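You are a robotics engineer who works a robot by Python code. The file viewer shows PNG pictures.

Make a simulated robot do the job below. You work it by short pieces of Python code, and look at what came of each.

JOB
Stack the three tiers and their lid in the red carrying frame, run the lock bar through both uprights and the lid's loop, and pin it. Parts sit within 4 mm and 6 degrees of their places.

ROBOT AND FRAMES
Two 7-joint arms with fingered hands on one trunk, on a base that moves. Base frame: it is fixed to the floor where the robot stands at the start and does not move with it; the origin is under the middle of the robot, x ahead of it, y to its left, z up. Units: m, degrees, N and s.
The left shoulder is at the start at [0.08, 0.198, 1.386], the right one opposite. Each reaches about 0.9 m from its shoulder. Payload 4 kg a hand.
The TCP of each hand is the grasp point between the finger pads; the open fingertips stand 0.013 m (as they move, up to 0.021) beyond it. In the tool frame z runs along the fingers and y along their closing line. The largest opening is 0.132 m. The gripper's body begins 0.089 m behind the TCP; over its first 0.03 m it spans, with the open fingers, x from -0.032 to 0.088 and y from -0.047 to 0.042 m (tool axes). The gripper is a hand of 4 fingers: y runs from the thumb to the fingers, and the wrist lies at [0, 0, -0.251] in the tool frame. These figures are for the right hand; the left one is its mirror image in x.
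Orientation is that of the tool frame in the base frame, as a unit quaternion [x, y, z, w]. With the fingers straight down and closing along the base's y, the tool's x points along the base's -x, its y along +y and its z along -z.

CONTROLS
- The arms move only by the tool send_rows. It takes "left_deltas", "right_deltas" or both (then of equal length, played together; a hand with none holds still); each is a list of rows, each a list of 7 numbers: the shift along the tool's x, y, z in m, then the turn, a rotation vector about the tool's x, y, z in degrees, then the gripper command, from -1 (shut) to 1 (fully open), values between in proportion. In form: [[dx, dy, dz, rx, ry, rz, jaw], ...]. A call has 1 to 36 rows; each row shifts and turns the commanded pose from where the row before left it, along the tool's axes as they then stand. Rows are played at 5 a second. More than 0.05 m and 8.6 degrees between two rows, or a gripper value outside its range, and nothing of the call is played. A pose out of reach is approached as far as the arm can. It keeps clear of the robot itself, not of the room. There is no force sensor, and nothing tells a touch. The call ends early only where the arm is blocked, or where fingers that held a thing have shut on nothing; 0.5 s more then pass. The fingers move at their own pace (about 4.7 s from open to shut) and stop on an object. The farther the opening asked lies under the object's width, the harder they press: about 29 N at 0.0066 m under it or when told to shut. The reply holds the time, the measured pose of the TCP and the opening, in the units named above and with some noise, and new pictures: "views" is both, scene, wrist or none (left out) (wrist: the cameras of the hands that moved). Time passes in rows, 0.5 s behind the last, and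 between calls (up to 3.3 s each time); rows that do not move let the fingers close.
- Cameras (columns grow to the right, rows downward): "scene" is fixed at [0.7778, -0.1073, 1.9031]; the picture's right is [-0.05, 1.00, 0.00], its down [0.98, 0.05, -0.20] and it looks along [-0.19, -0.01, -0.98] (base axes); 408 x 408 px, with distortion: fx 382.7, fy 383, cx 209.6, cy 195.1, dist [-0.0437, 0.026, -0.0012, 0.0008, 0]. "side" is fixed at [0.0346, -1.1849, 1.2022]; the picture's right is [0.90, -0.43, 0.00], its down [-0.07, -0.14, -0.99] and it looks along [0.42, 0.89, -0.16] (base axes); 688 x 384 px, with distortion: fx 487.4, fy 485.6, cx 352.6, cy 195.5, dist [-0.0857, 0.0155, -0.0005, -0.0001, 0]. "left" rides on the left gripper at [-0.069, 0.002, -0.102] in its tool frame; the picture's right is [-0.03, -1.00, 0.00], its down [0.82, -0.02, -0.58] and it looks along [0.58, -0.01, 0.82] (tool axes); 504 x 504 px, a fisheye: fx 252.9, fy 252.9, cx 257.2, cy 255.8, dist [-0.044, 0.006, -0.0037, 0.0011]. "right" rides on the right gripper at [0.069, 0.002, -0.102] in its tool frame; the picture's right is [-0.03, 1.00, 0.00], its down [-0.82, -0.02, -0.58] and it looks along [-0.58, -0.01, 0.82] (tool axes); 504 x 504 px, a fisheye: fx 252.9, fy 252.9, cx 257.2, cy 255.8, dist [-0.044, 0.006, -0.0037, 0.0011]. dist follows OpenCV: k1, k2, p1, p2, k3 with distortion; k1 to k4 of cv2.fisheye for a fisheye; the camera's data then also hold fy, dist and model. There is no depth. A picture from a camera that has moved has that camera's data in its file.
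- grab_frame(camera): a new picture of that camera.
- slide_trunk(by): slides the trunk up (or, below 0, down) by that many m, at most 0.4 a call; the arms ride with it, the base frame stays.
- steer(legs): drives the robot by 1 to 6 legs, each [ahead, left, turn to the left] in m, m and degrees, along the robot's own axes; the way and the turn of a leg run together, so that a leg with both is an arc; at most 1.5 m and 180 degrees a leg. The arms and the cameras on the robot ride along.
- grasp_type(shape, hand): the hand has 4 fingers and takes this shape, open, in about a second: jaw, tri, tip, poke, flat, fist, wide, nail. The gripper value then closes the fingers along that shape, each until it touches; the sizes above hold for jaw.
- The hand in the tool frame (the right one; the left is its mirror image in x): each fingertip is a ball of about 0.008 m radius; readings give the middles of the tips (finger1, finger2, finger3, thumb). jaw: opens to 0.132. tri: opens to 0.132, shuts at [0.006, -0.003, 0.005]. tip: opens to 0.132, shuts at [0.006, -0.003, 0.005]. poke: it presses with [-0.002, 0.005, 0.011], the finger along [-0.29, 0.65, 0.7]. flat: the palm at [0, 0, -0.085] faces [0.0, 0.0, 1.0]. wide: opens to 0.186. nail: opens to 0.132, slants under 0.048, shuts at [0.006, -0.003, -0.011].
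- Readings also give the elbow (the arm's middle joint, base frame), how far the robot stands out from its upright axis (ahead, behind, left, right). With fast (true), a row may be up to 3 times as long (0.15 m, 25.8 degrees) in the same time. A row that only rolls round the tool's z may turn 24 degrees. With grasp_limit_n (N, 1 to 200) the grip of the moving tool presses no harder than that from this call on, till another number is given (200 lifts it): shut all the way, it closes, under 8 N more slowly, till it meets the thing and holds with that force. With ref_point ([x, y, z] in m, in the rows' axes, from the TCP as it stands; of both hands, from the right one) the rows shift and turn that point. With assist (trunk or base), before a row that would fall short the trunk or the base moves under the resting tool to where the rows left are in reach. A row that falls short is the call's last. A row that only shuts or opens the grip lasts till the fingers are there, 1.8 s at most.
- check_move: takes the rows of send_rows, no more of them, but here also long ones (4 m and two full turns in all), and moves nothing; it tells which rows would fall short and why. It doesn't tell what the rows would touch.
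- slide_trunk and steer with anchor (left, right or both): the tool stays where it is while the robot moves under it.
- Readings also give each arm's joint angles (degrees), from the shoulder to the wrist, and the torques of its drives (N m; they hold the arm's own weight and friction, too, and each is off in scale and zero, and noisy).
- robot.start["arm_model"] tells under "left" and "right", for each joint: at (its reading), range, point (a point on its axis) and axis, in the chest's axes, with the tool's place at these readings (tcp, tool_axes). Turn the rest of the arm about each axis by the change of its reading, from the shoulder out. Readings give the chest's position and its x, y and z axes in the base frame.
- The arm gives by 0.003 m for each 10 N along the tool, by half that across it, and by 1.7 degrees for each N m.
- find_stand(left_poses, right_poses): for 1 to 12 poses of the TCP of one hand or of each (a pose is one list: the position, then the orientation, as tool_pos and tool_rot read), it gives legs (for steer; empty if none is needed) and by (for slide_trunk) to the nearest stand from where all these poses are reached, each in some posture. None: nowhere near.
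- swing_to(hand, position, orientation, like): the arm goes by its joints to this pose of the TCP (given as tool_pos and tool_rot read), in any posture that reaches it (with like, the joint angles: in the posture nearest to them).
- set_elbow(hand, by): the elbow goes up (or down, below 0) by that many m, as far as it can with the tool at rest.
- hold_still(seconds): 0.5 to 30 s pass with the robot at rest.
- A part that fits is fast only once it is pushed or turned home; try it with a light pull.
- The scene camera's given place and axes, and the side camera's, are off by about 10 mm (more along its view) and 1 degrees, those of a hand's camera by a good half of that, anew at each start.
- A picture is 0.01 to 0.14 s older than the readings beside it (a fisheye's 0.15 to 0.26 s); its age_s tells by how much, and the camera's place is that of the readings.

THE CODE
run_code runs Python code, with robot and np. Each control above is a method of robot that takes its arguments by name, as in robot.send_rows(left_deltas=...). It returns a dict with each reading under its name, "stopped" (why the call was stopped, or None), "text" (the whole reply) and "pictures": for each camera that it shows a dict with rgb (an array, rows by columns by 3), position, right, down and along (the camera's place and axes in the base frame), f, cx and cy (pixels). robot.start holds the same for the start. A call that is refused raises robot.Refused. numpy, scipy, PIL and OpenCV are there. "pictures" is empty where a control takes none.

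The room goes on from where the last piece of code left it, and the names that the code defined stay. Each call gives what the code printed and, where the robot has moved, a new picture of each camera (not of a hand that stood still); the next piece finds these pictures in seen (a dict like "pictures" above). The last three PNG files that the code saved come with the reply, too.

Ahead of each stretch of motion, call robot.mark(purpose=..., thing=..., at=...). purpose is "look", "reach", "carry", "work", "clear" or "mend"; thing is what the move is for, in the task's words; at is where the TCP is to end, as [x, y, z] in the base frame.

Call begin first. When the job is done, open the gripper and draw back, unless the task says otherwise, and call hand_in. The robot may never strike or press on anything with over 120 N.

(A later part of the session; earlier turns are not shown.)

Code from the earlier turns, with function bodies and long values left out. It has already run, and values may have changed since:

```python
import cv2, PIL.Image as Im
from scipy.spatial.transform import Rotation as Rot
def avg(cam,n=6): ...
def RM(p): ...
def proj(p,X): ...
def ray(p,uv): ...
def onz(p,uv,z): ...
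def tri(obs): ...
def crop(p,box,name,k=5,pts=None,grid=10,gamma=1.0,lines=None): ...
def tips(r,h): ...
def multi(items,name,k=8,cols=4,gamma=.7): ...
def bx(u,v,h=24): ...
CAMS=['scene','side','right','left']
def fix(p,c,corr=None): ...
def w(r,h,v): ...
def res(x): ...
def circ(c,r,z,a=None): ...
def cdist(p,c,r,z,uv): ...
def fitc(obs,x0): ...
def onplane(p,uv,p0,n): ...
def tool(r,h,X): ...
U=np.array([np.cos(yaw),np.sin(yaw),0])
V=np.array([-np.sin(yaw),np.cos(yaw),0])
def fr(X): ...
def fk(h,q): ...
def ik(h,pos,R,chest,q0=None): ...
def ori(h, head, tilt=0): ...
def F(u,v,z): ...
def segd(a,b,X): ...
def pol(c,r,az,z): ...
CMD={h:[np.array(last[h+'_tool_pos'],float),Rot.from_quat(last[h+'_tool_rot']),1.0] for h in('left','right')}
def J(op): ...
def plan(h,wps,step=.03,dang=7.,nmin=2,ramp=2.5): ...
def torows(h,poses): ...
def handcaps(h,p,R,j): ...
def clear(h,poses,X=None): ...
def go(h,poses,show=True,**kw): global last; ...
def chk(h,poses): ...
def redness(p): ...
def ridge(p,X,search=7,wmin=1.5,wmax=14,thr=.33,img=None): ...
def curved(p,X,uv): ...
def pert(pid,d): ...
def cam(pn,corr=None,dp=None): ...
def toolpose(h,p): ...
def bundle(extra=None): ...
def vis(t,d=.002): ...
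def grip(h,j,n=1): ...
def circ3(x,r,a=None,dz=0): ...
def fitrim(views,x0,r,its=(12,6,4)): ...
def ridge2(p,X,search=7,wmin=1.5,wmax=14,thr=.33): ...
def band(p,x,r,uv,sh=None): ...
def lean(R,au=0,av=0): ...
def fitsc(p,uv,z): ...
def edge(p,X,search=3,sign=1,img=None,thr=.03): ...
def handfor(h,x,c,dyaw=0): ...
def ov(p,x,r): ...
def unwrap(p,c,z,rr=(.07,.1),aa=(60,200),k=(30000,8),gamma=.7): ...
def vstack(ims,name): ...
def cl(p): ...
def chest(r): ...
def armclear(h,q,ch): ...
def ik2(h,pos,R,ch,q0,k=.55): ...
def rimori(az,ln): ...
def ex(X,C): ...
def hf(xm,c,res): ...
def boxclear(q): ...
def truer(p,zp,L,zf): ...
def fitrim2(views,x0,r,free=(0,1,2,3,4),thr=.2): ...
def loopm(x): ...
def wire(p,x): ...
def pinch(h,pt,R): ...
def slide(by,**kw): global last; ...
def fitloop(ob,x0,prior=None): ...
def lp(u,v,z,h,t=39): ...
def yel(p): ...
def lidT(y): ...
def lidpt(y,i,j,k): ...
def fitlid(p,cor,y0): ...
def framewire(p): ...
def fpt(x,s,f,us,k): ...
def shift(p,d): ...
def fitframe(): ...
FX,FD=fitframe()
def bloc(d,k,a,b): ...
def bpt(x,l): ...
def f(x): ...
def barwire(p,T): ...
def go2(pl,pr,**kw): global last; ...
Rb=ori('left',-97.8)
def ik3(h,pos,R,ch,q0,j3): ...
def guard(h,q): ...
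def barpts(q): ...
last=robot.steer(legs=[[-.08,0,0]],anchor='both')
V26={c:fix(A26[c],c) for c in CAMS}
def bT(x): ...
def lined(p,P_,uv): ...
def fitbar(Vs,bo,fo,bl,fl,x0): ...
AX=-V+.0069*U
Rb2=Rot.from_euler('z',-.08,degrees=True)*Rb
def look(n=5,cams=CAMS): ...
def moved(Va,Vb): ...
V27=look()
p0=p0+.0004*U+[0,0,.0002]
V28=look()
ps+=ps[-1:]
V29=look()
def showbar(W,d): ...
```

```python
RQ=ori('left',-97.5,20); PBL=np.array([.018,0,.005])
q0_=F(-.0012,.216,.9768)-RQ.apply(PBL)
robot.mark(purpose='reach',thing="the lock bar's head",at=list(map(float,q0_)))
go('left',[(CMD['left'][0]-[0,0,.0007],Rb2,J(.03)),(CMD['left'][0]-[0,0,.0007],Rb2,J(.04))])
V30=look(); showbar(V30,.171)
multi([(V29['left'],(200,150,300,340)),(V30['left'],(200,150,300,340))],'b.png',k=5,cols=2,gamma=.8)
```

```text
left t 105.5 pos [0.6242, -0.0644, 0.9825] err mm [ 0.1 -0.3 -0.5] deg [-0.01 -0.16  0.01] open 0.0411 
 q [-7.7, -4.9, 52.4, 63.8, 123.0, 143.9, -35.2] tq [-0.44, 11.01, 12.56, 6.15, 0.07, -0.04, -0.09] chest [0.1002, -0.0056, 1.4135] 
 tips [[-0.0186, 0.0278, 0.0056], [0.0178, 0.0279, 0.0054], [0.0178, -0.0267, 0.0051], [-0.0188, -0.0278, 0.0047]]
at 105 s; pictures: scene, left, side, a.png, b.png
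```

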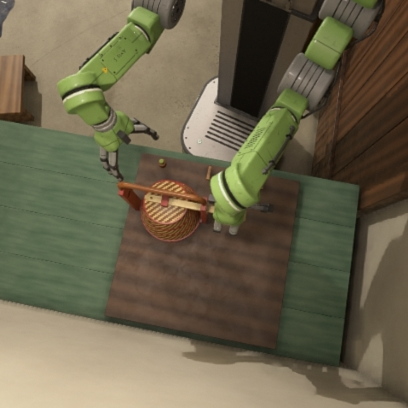

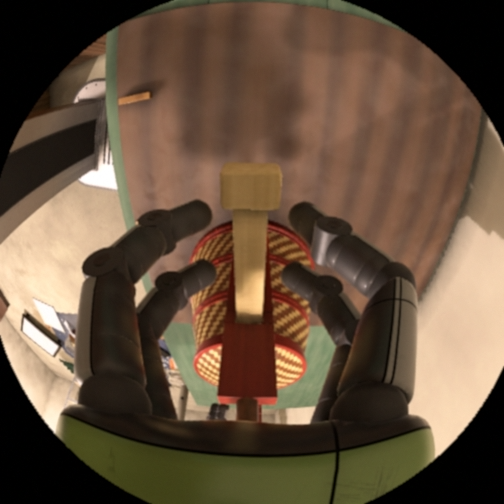

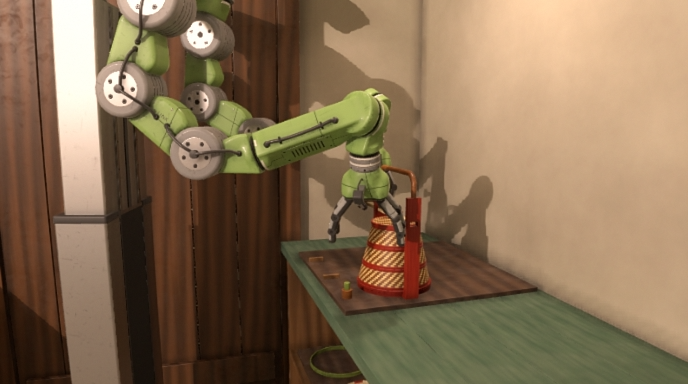

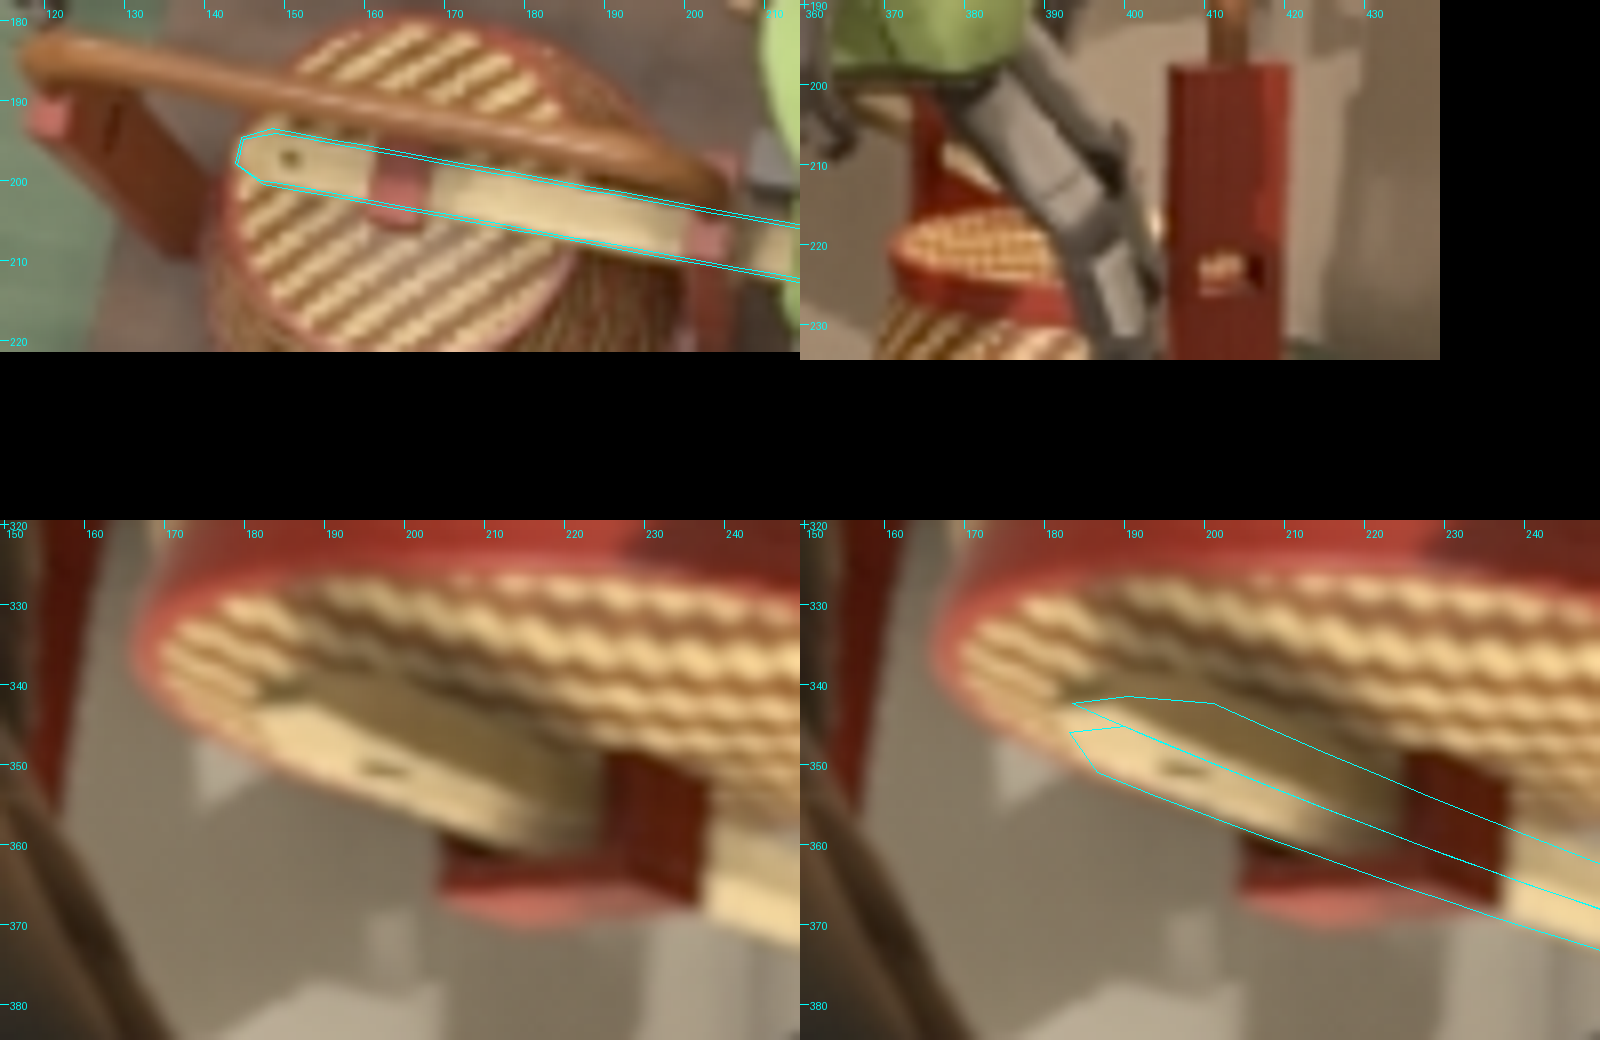

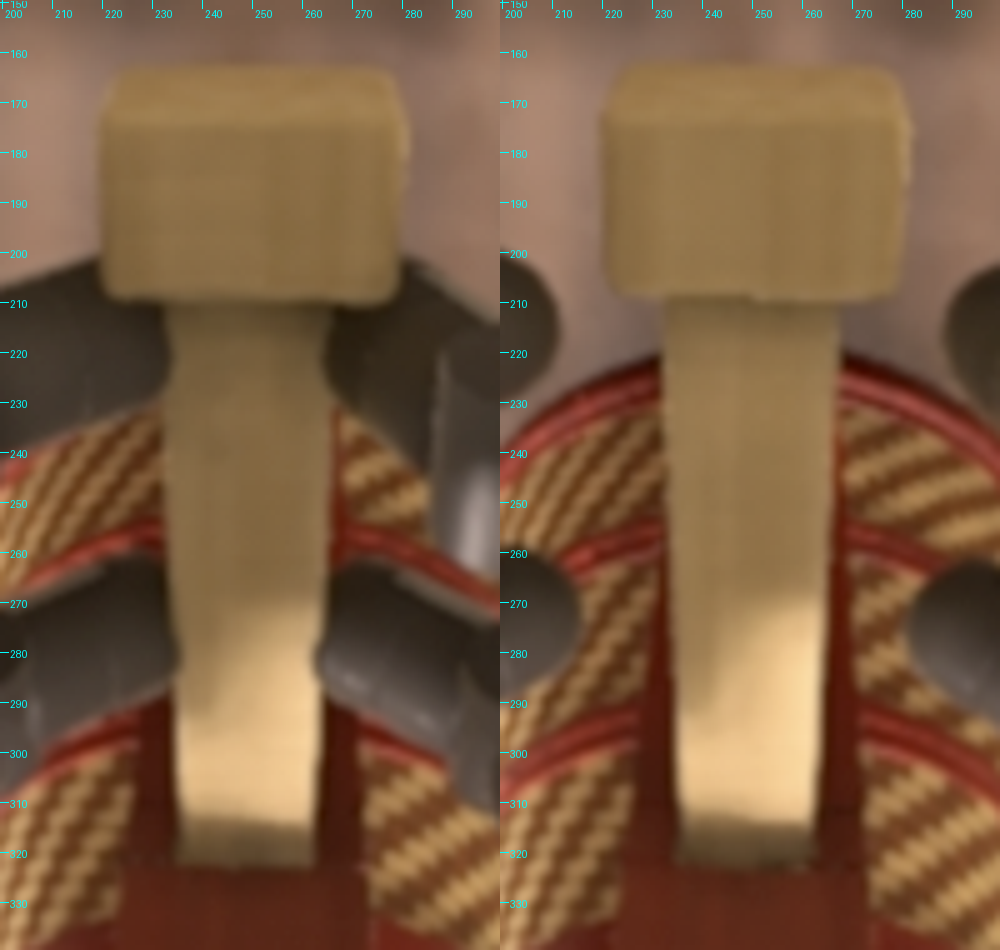

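```python
print(CMD)
print(q0_, fr(q0_), AX)
```

```text
{'left': [array([ 0.6241, -0.0641,  0.983 ]), Rotation.from_matrix(array([[-0.1371, -0.9906,  0.    ],
                            [-0.9906,  0.1371,  0.    ],
                            [-0.    ,  0.    , -1.    ]])), -0.3939393939393939], 'right': [array([ 0.4807, -0.3156,  0.9675]), Rotation.from_matrix(array([[-0.5485, -0.8192,  0.1677],
                            [-0.7834,  0.5736,  0.2395],
                            [-0.2924,  0.    , -0.9563]])), 0.8893939393939394]}
[0.6342 0.0138 0.9753] [[-0.0013  0.2346  0.9753]] [-0.1289 -0.9917  0.    ]
at 105 s; pictures: none, as the robot has not moved
```

```python
robot.mark(purpose='reach',thing='lock bar',at=list(map(float,q0_)))
ps=plan('left',[(q0_,RQ,None)],step=.025,dang=6)
for p,R,j in ps: print(fr(p+R.apply(PBL)).round(4), fr(p+R.apply([-.018,0,.005])).round(4))
print(clear('left',ps).min())
ps+=[(ps[-1][0],ps[-1][1],-1.)]
go('left',ps)
print(fr(tips(last,'left')).round(4))
V31=look(4)
moved(V26,V31)
def showL(W,d,name='b.png'):
    T=bT(np.r_[-.0024+.0069*d,.3558-d,.9768,.0069,0,0])
    multi([(W['left'],(150,130,370,350)),(W['left'],(150,130,370,350),None,barwire(W['left'],T))],name,k=3,cols=2,gamma=.8)
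showL(V31,.171); showbar(V31,.171)
```

```text
[[-0.0008  0.1471  0.9778]] [[-0.0008  0.183   0.9764]]
[[-0.0009  0.1653  0.9775]] [[-0.0009  0.201   0.9731]]
[[-0.001   0.1882  0.9772]] [[-0.0011  0.2233  0.9691]]
[[-0.0011  0.2067  0.9769]] [[-0.0013  0.241   0.966 ]]
[[-0.0012  0.216   0.9768]] [[-0.0014  0.2498  0.9645]]
0.02637973089695098
left t 109.0 pos [0.6333, 0.0146, 0.9753] err mm [-0.9  0.8 -0. ] deg [-0.16 -0.06  0.1 ] open 0.0 
 q [14.8, -10.7, 49.1, 72.3, 146.9, 140.7, -47.5] tq [-0.53, 9.44, 11.96, 6.13, 0.49, 0.18, -0.07] chest [0.1002, -0.0039, 1.413] 
 tips [[-0.0178, 0.0073, 0.0053], [0.0182, 0.0063, 0.0059], [0.0182, -0.0064, 0.0051], [-0.0193, -0.0064, 0.0049]]
[[-0.0096  0.2501  0.9642]
 [-0.0084  0.2161  0.976 ]
 [ 0.0043  0.2165  0.9768]
 [ 0.004   0.2517  0.9641]]
frame shift px side [0.05 0.1 ] scene [-0.06 -0.12]
at 109 s; pictures: scene, left, side, b.png, a.png
```

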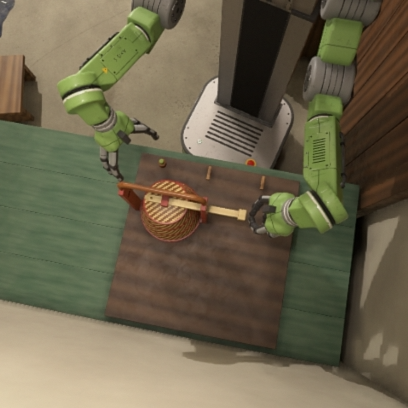

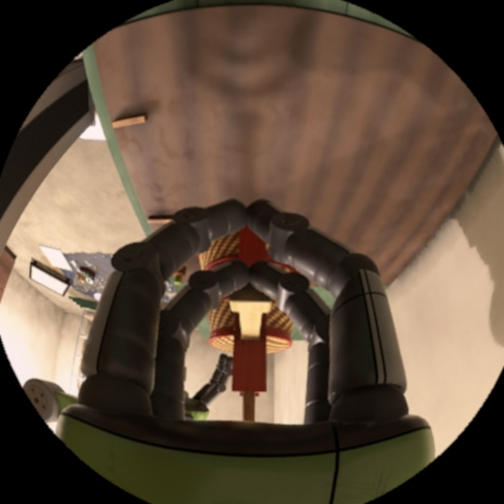

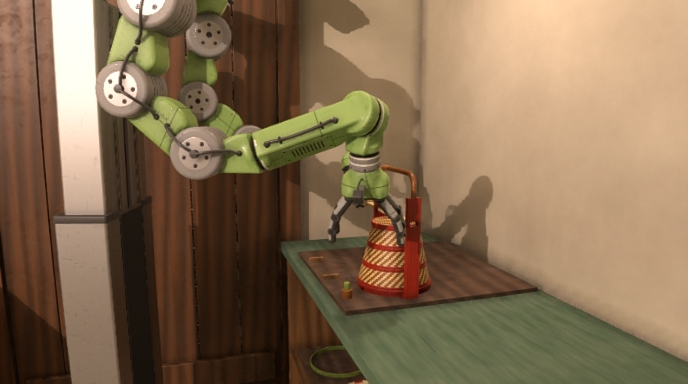

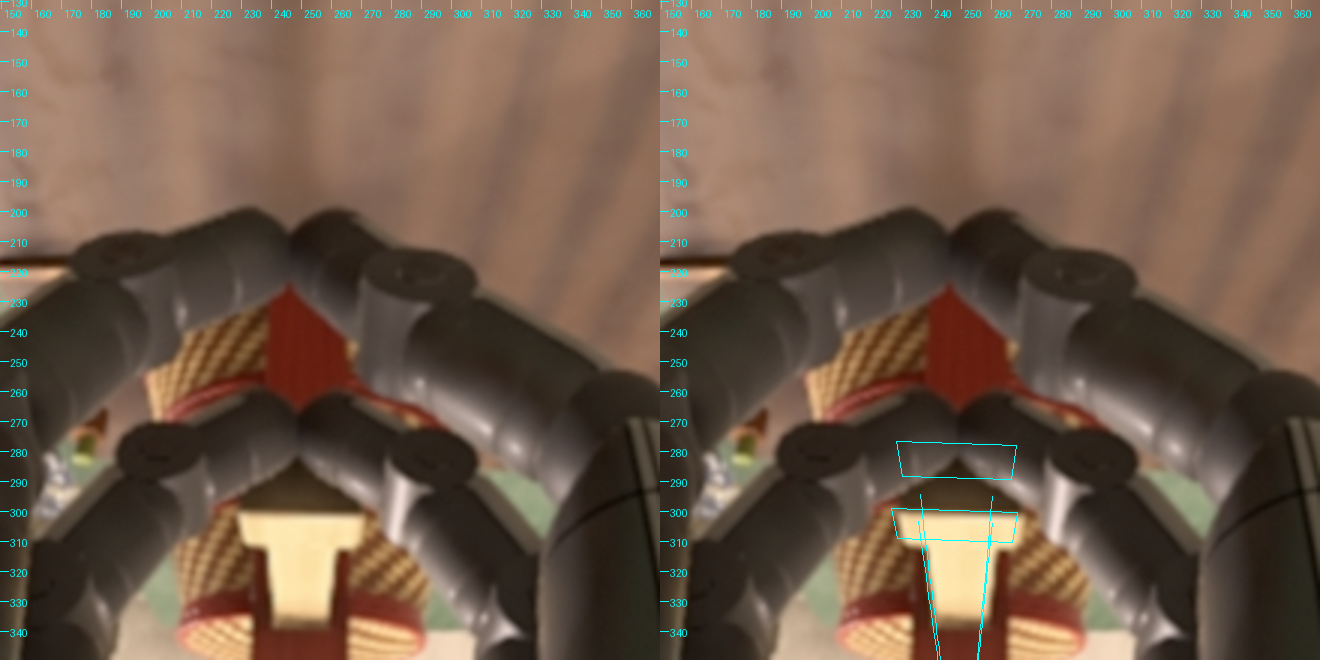

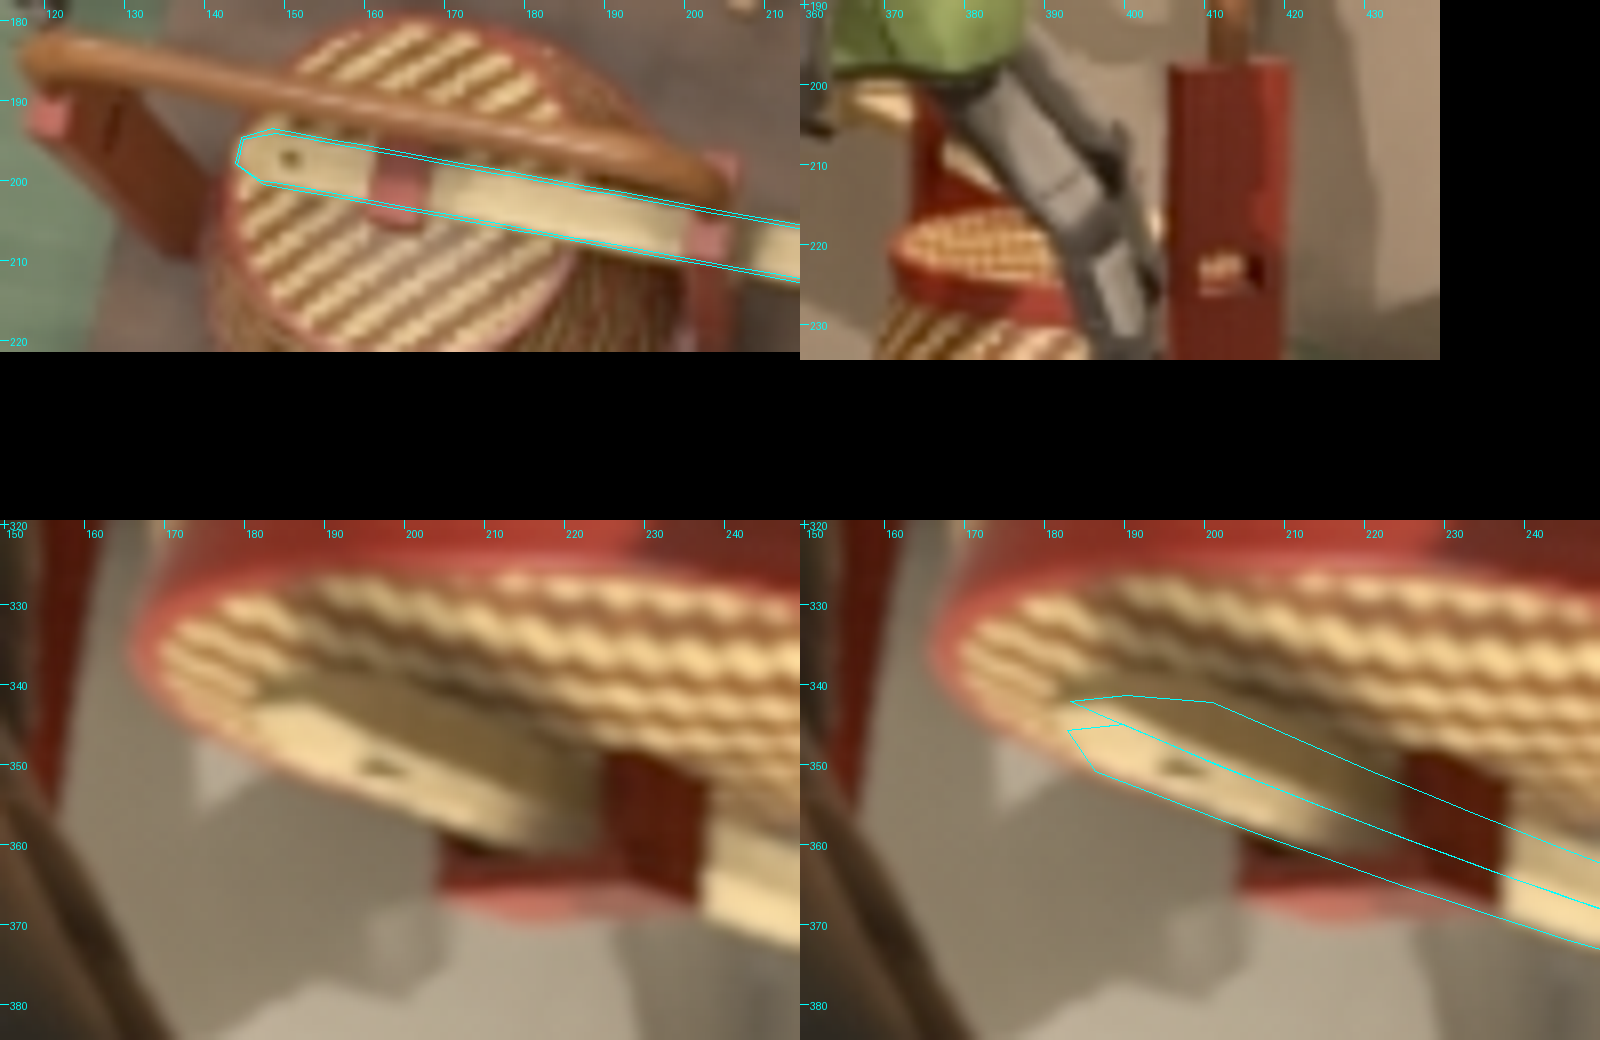

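```python
def pushpos(d): return F(-.0012,.216,.9768)+AX*(d-.171+.0065)-RQ.apply(PBL)
robot.mark(purpose='work',thing='lock bar',at=list(map(float,pushpos(.2528))))
ps=plan('left',[(pushpos(.209),RQ,-1)],step=.008,ramp=2)
go('left',ps)
V32=look(5); moved(V26,V32); showL(V32,.209)
T=bT(np.r_[-.0024+.0069*.209,.3558-.209,.9766,.0069,0,0])
multi([(V32['scene'],(112,178,182,222),None,barwire(shift(V32['scene'],FD['sc']),T)),(V32['side'],(385,205,435,240)),(V32['right'],(120,305,220,370)),(V32['scene'],(112,178,182,222))],'a.png',k=8,cols=2,gamma=.7)
```

```text
left t 110.9 pos [0.6282, -0.0315, 0.976] err mm [-0.2 -1.2  0.7] deg [-0.16 -0.06  0.1 ] open 0.0 
 q [8.3, -9.0, 46.4, 73.8, 148.9, 137.5, -39.0] tq [0.13, 9.26, 12.26, 6.21, 0.39, 0.24, -0.14] chest [0.1002, -0.004, 1.413] 
 tips [[-0.0183, 0.008, 0.0047], [0.0176, 0.0062, 0.0057], [0.0176, -0.0068, 0.0047], [-0.0188, -0.0051, 0.0047]]
frame shift px side [-0.05  0.03] scene [ 0.08 -0.03]
at 111 s; pictures: scene, left, side, b.png, a.png
```

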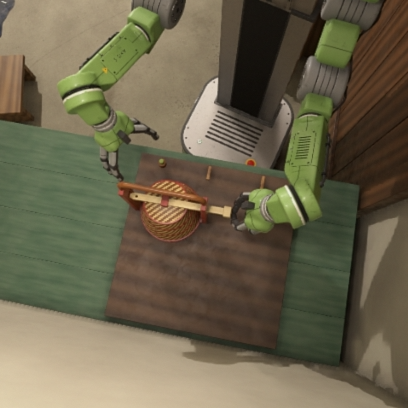

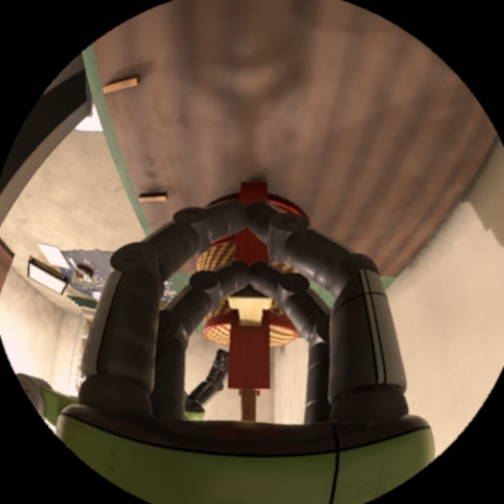

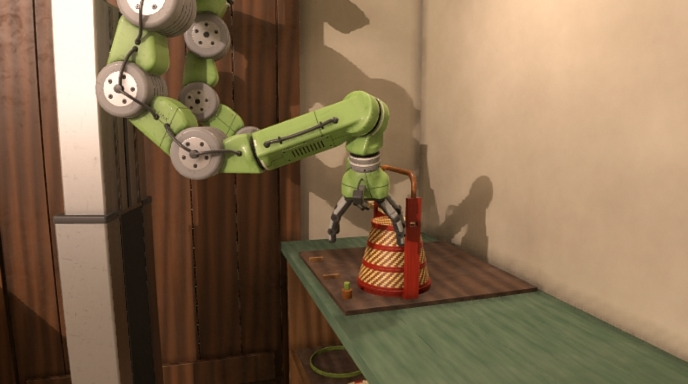

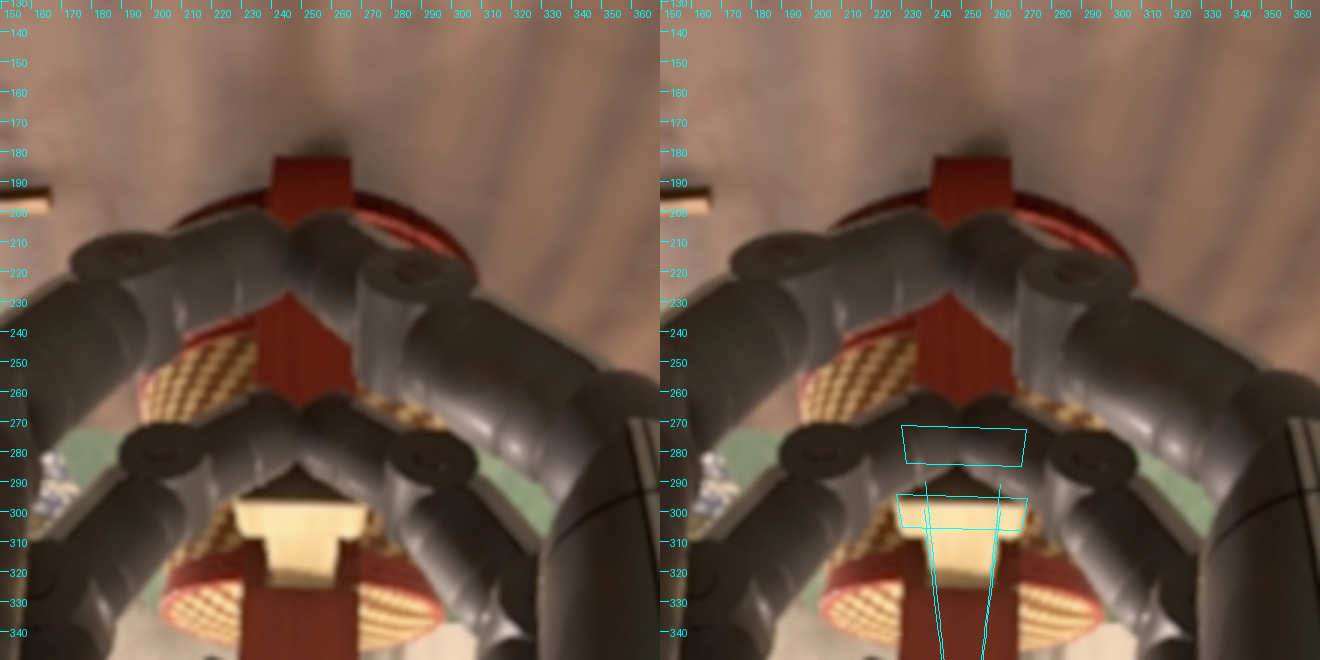

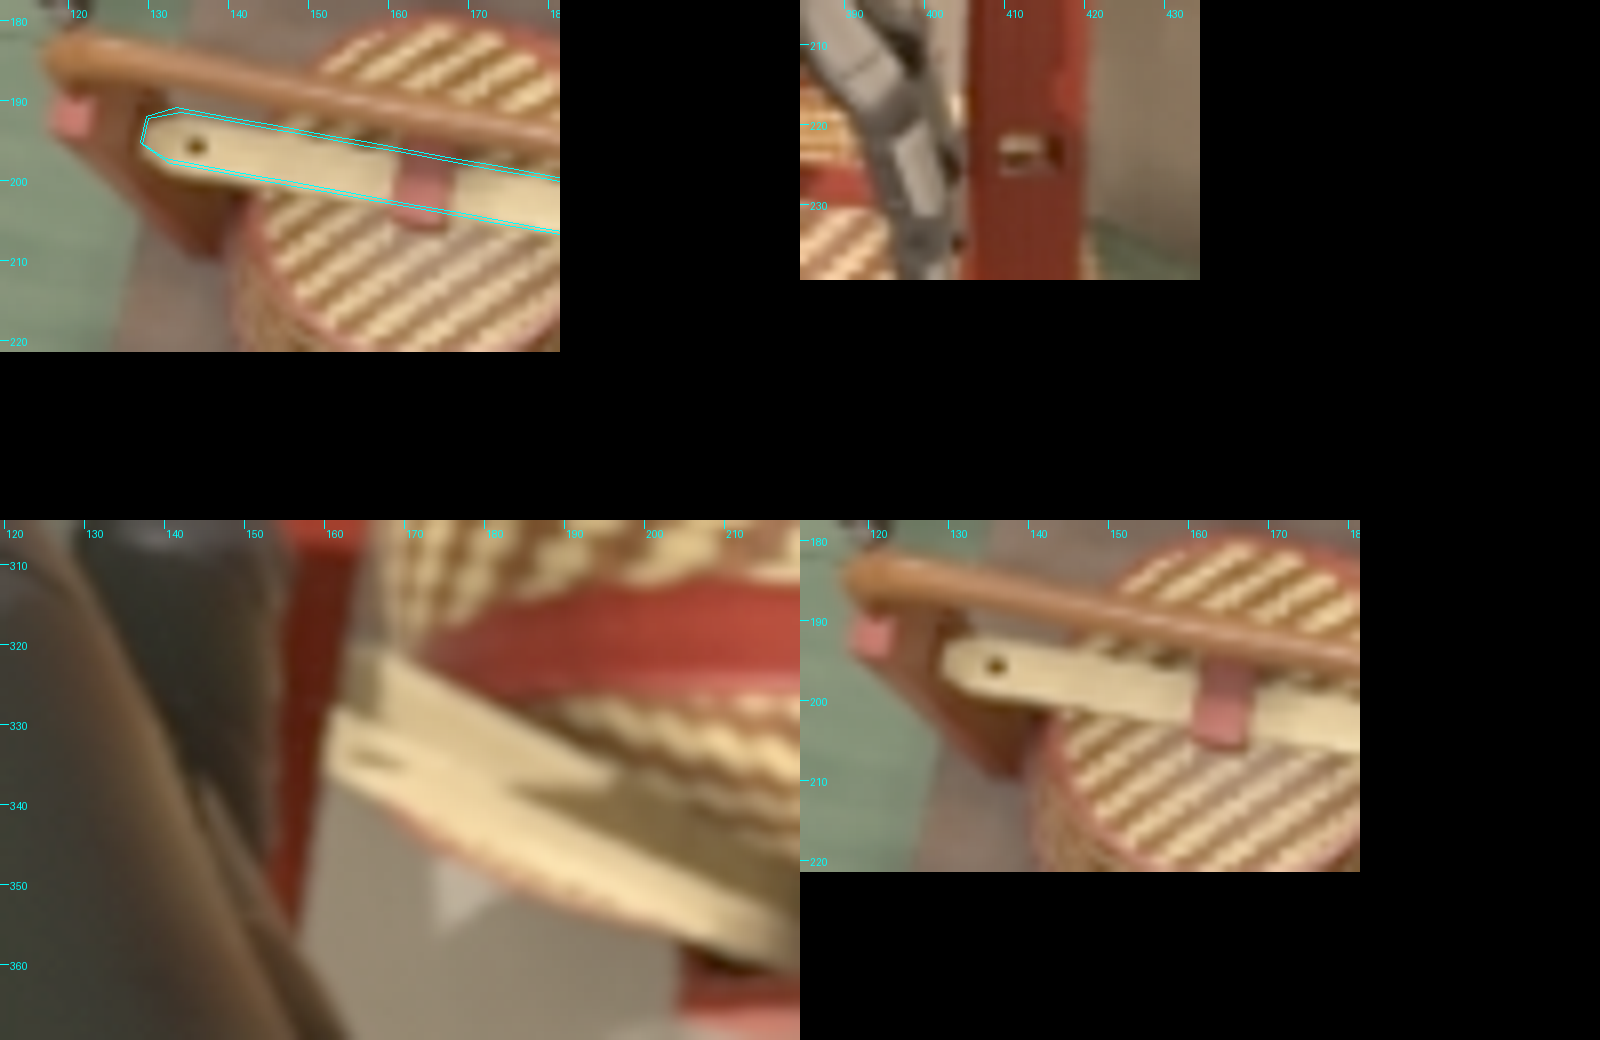

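```python
S=look(16,['scene','side'])
ps_=shift(S['scene'],FD['sc']); pd_=shift(S['side'],FD['sd'])
multi([(V31['scene'],(115,182,150,207)),(S['scene'],(115,182,150,207)),(S['scene'],(115,182,150,207),None,framewire(ps_)),(V31['side'],(398,212,433,237)),(S['side'],(398,212,433,237)),(S['side'],(398,212,433,237),None,framewire(pd_))],'a.png',k=16,cols=3,gamma=.6)
print(fr(onz(ps_,(136,195.7),.98)))
```

```text
[[ 0.0029 -0.0721  0.98  ]]
at 111 s; pictures: a.png
```

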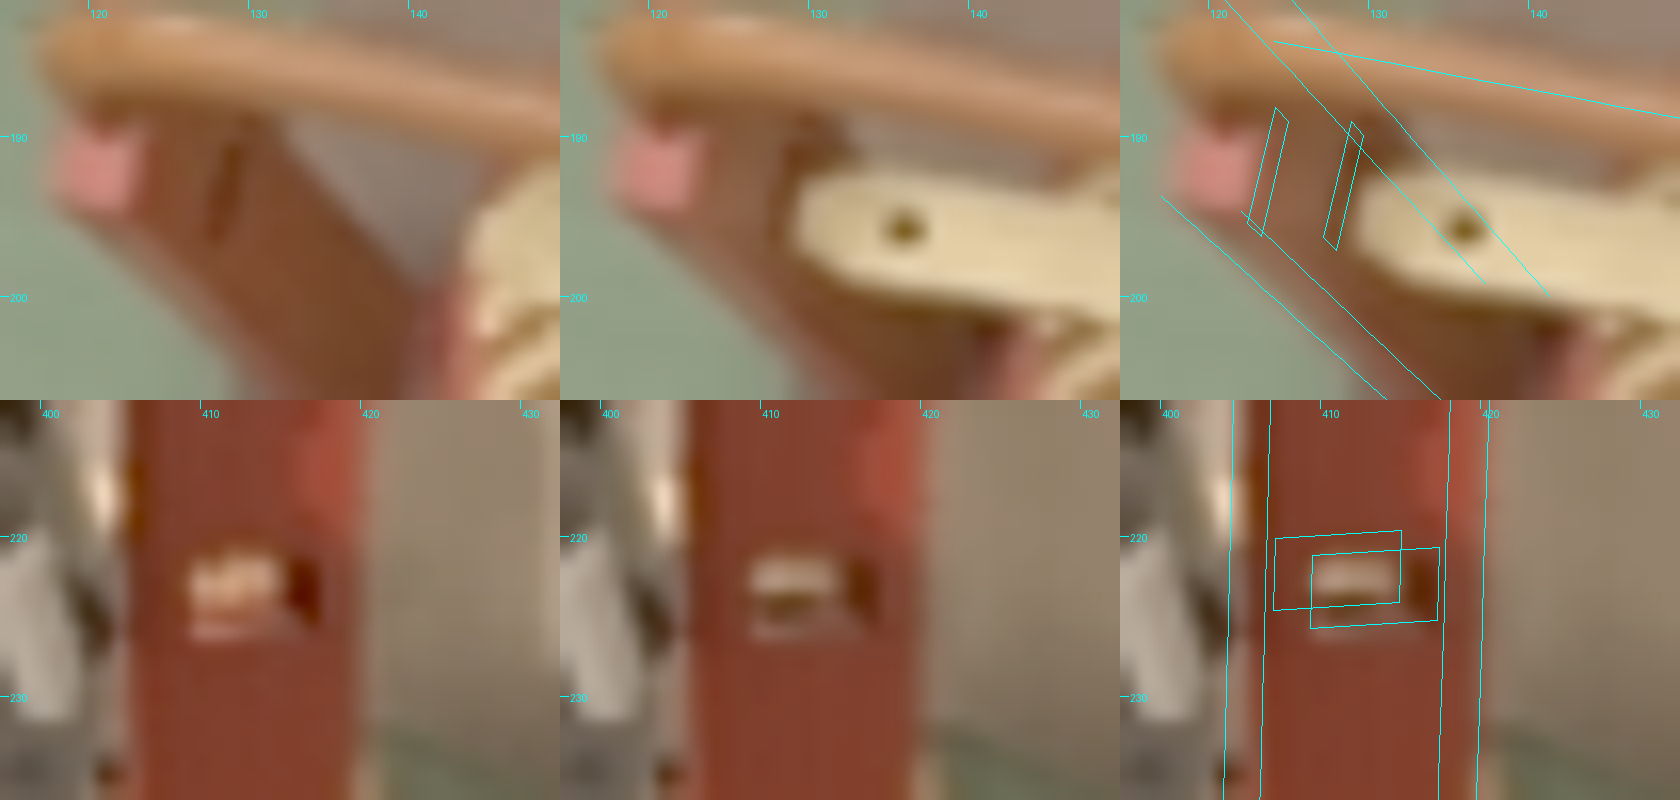

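```python
ps=plan('left',[(pushpos(.222)+U*.0008,RQ,-1)],step=.003,ramp=1.5)
go('left',ps)
V33=look(6); moved(V26,V33); showL(V33,.222)
def showT(W,d):
    T=bT(np.r_[-.0024+.0069*d,.3558-d,.9766,.0069,0,0])
    multi([(W['scene'],(105,178,185,222),None,barwire(shift(W['scene'],FD['sc']),T)),(W['side'],(385,205,435,240)),(W['right'],(110,295,210,360)),(W['scene'],(150,178,240,222))],'a.png',k=8,cols=2,gamma=.7)
showT(V33,.222)
```

```text
left t 112.6 pos [0.627, -0.0429, 0.9759] err mm [-0.5  0.4  0.6] deg [ 0.   -0.07  0.1 ] open 0.0 
 q [6.6, -8.1, 45.6, 73.7, 149.3, 136.5, -36.8] tq [-1.96, 10.52, 11.92, 6.35, 1.25, 0.49, -0.03] chest [0.1003, -0.004, 1.4126] 
 tips [[-0.0183, 0.008, 0.0047], [0.018, 0.0063, 0.0039], [0.0179, -0.0073, 0.0044], [-0.0188, -0.0051, 0.0047]]
frame shift px side [1.18 0.21] scene [-1.96 -0.04]
at 113 s; pictures: scene, left, side, b.png, a.png
```

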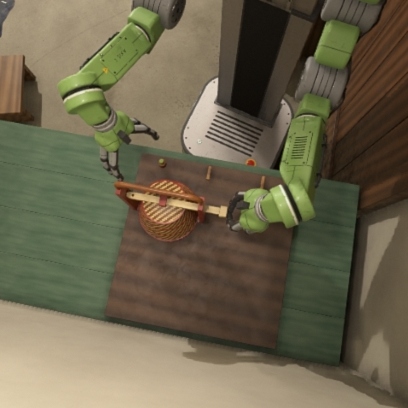

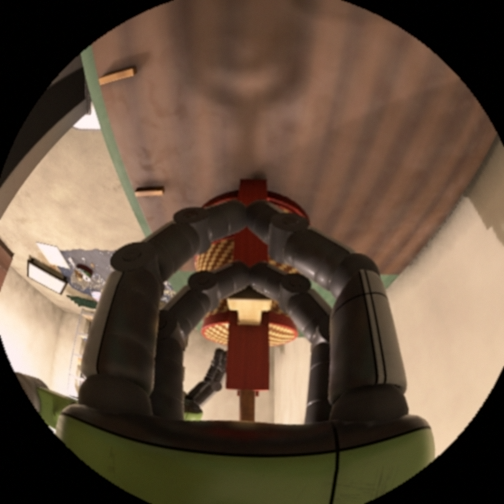

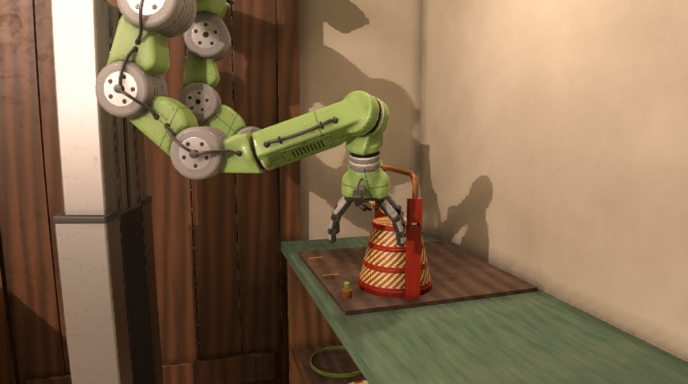

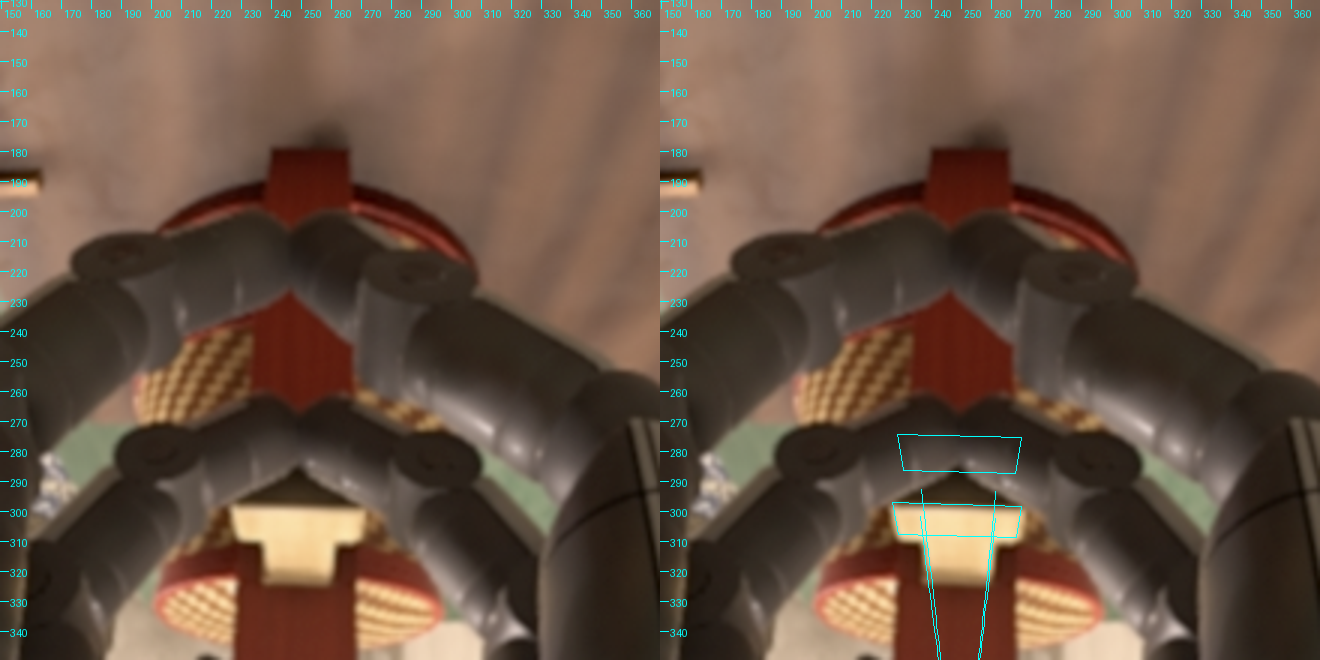

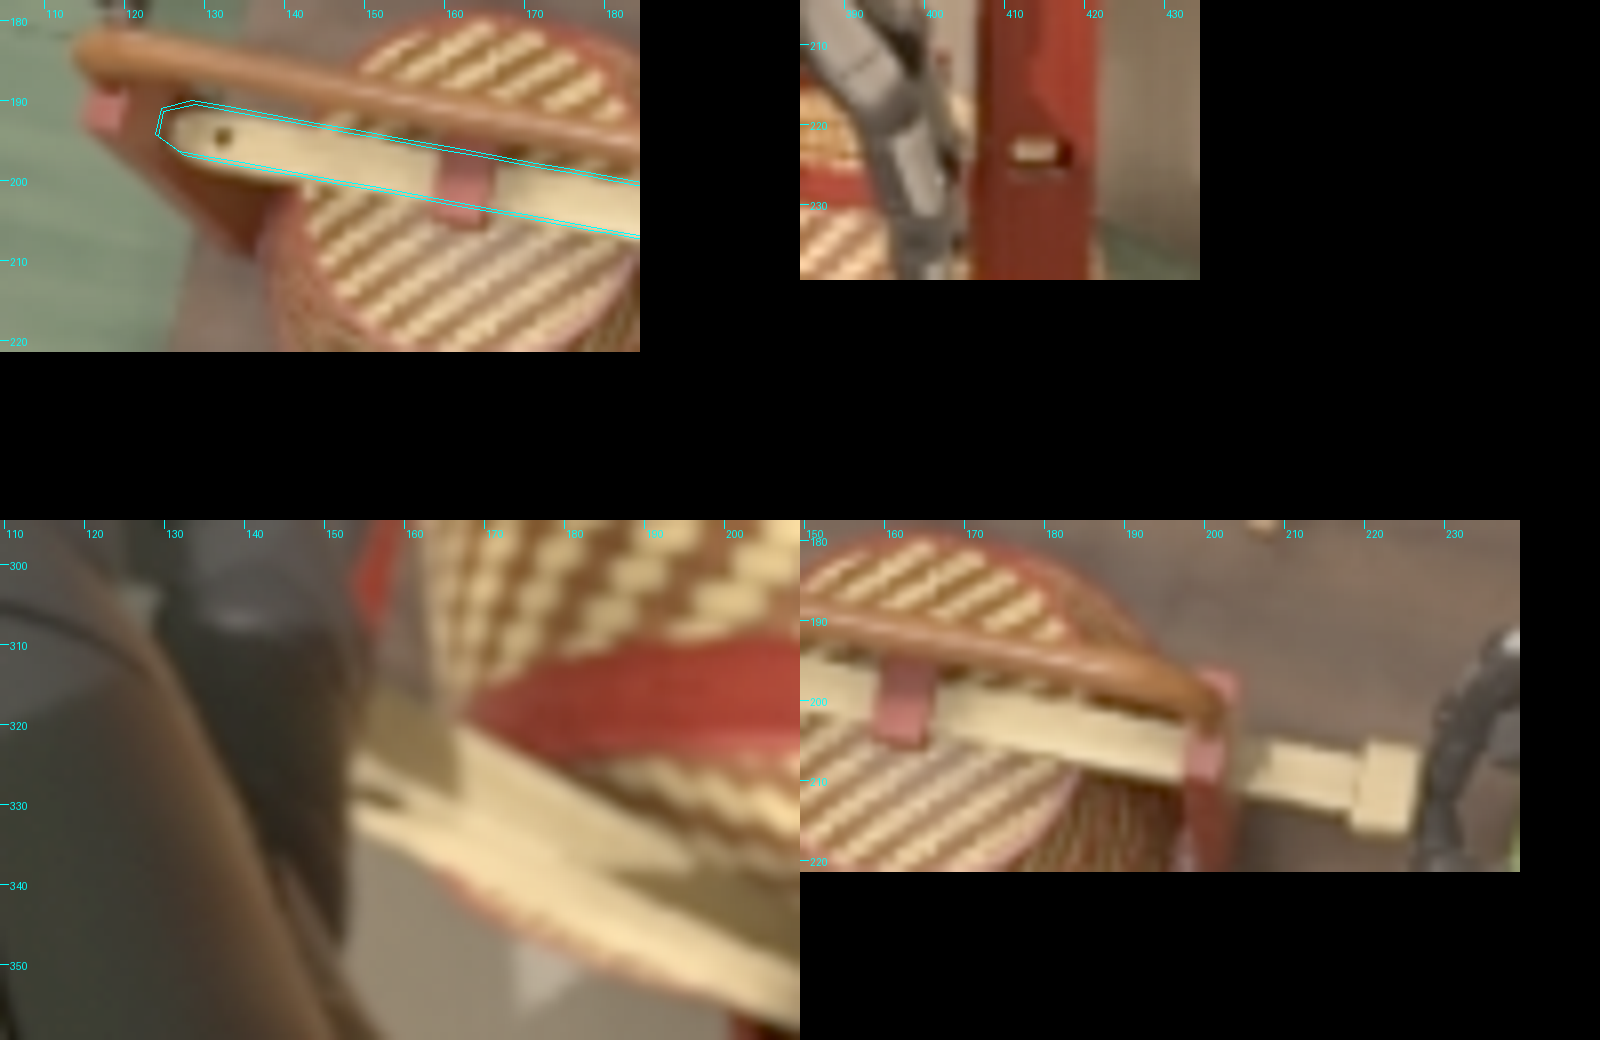

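```python
S2=look(16)
multi([(S['side'],(350,160,440,305)),(S2['side'],(350,160,440,305))],'a.png',k=8,cols=2,gamma=.7)
multi([(S['scene'],(112,182,147,207)),(S2['scene'],(112,182,147,207)),(S['side'],(398,212,433,237)),(S2['side'],(398,212,433,237))],'b.png',k=20,cols=2,gamma=.6)
multi([(V32['right'],(140,150,380,400)),(S2['right'],(140,150,380,400))],'c.png',k=4,cols=2,gamma=.7)
def ecc(a,b,box):
    g=lambda p:p['rgb'].astype(np.float32).mean(2)
    A=g(a)[box[1]:box[3],box[0]:box[2]]; M=np.array([[1,0,box[0]],[0,1,box[1]]],np.float32)
    c,M=cv2.findTransformECC(A,g(b),M,cv2.MOTION_TRANSLATION,(3,100,1e-5),None,3)
    return np.round([M[0,2]-box[0],M[1,2]-box[1],c],2)
for b in [(400,165,425,200),(400,280,436,302),(354,275,380,296),(400,240,434,270)]: print(b,ecc(S['side'],S2['side'],b))
for b in [(112,178,128,198),(126,198,142,214),(150,230,190,246),(195,192,212,224),(155,190,175,212)]: print(b,ecc(S['scene'],S2['scene'],b))
```

```text
(400, 165, 425, 200) [1.44 0.85 0.95]
(400, 280, 436, 302) [1.58 0.6  0.95]
(354, 275, 380, 296) [1.15 0.86 0.99]
(400, 240, 434, 270) [1.11 0.62 0.91]
(112, 178, 128, 198) [-2.49 -0.46  0.94]
(126, 198, 142, 214) [-2.33 -0.64  0.98]
(150, 230, 190, 246) [-2.2  -0.44  0.92]
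(195, 192, 212, 224) [-2.63 -0.26  0.99]
(155, 190, 175, 212) [-1.62 -0.22  0.98]
at 113 s; pictures: a.png, b.png, c.png
```

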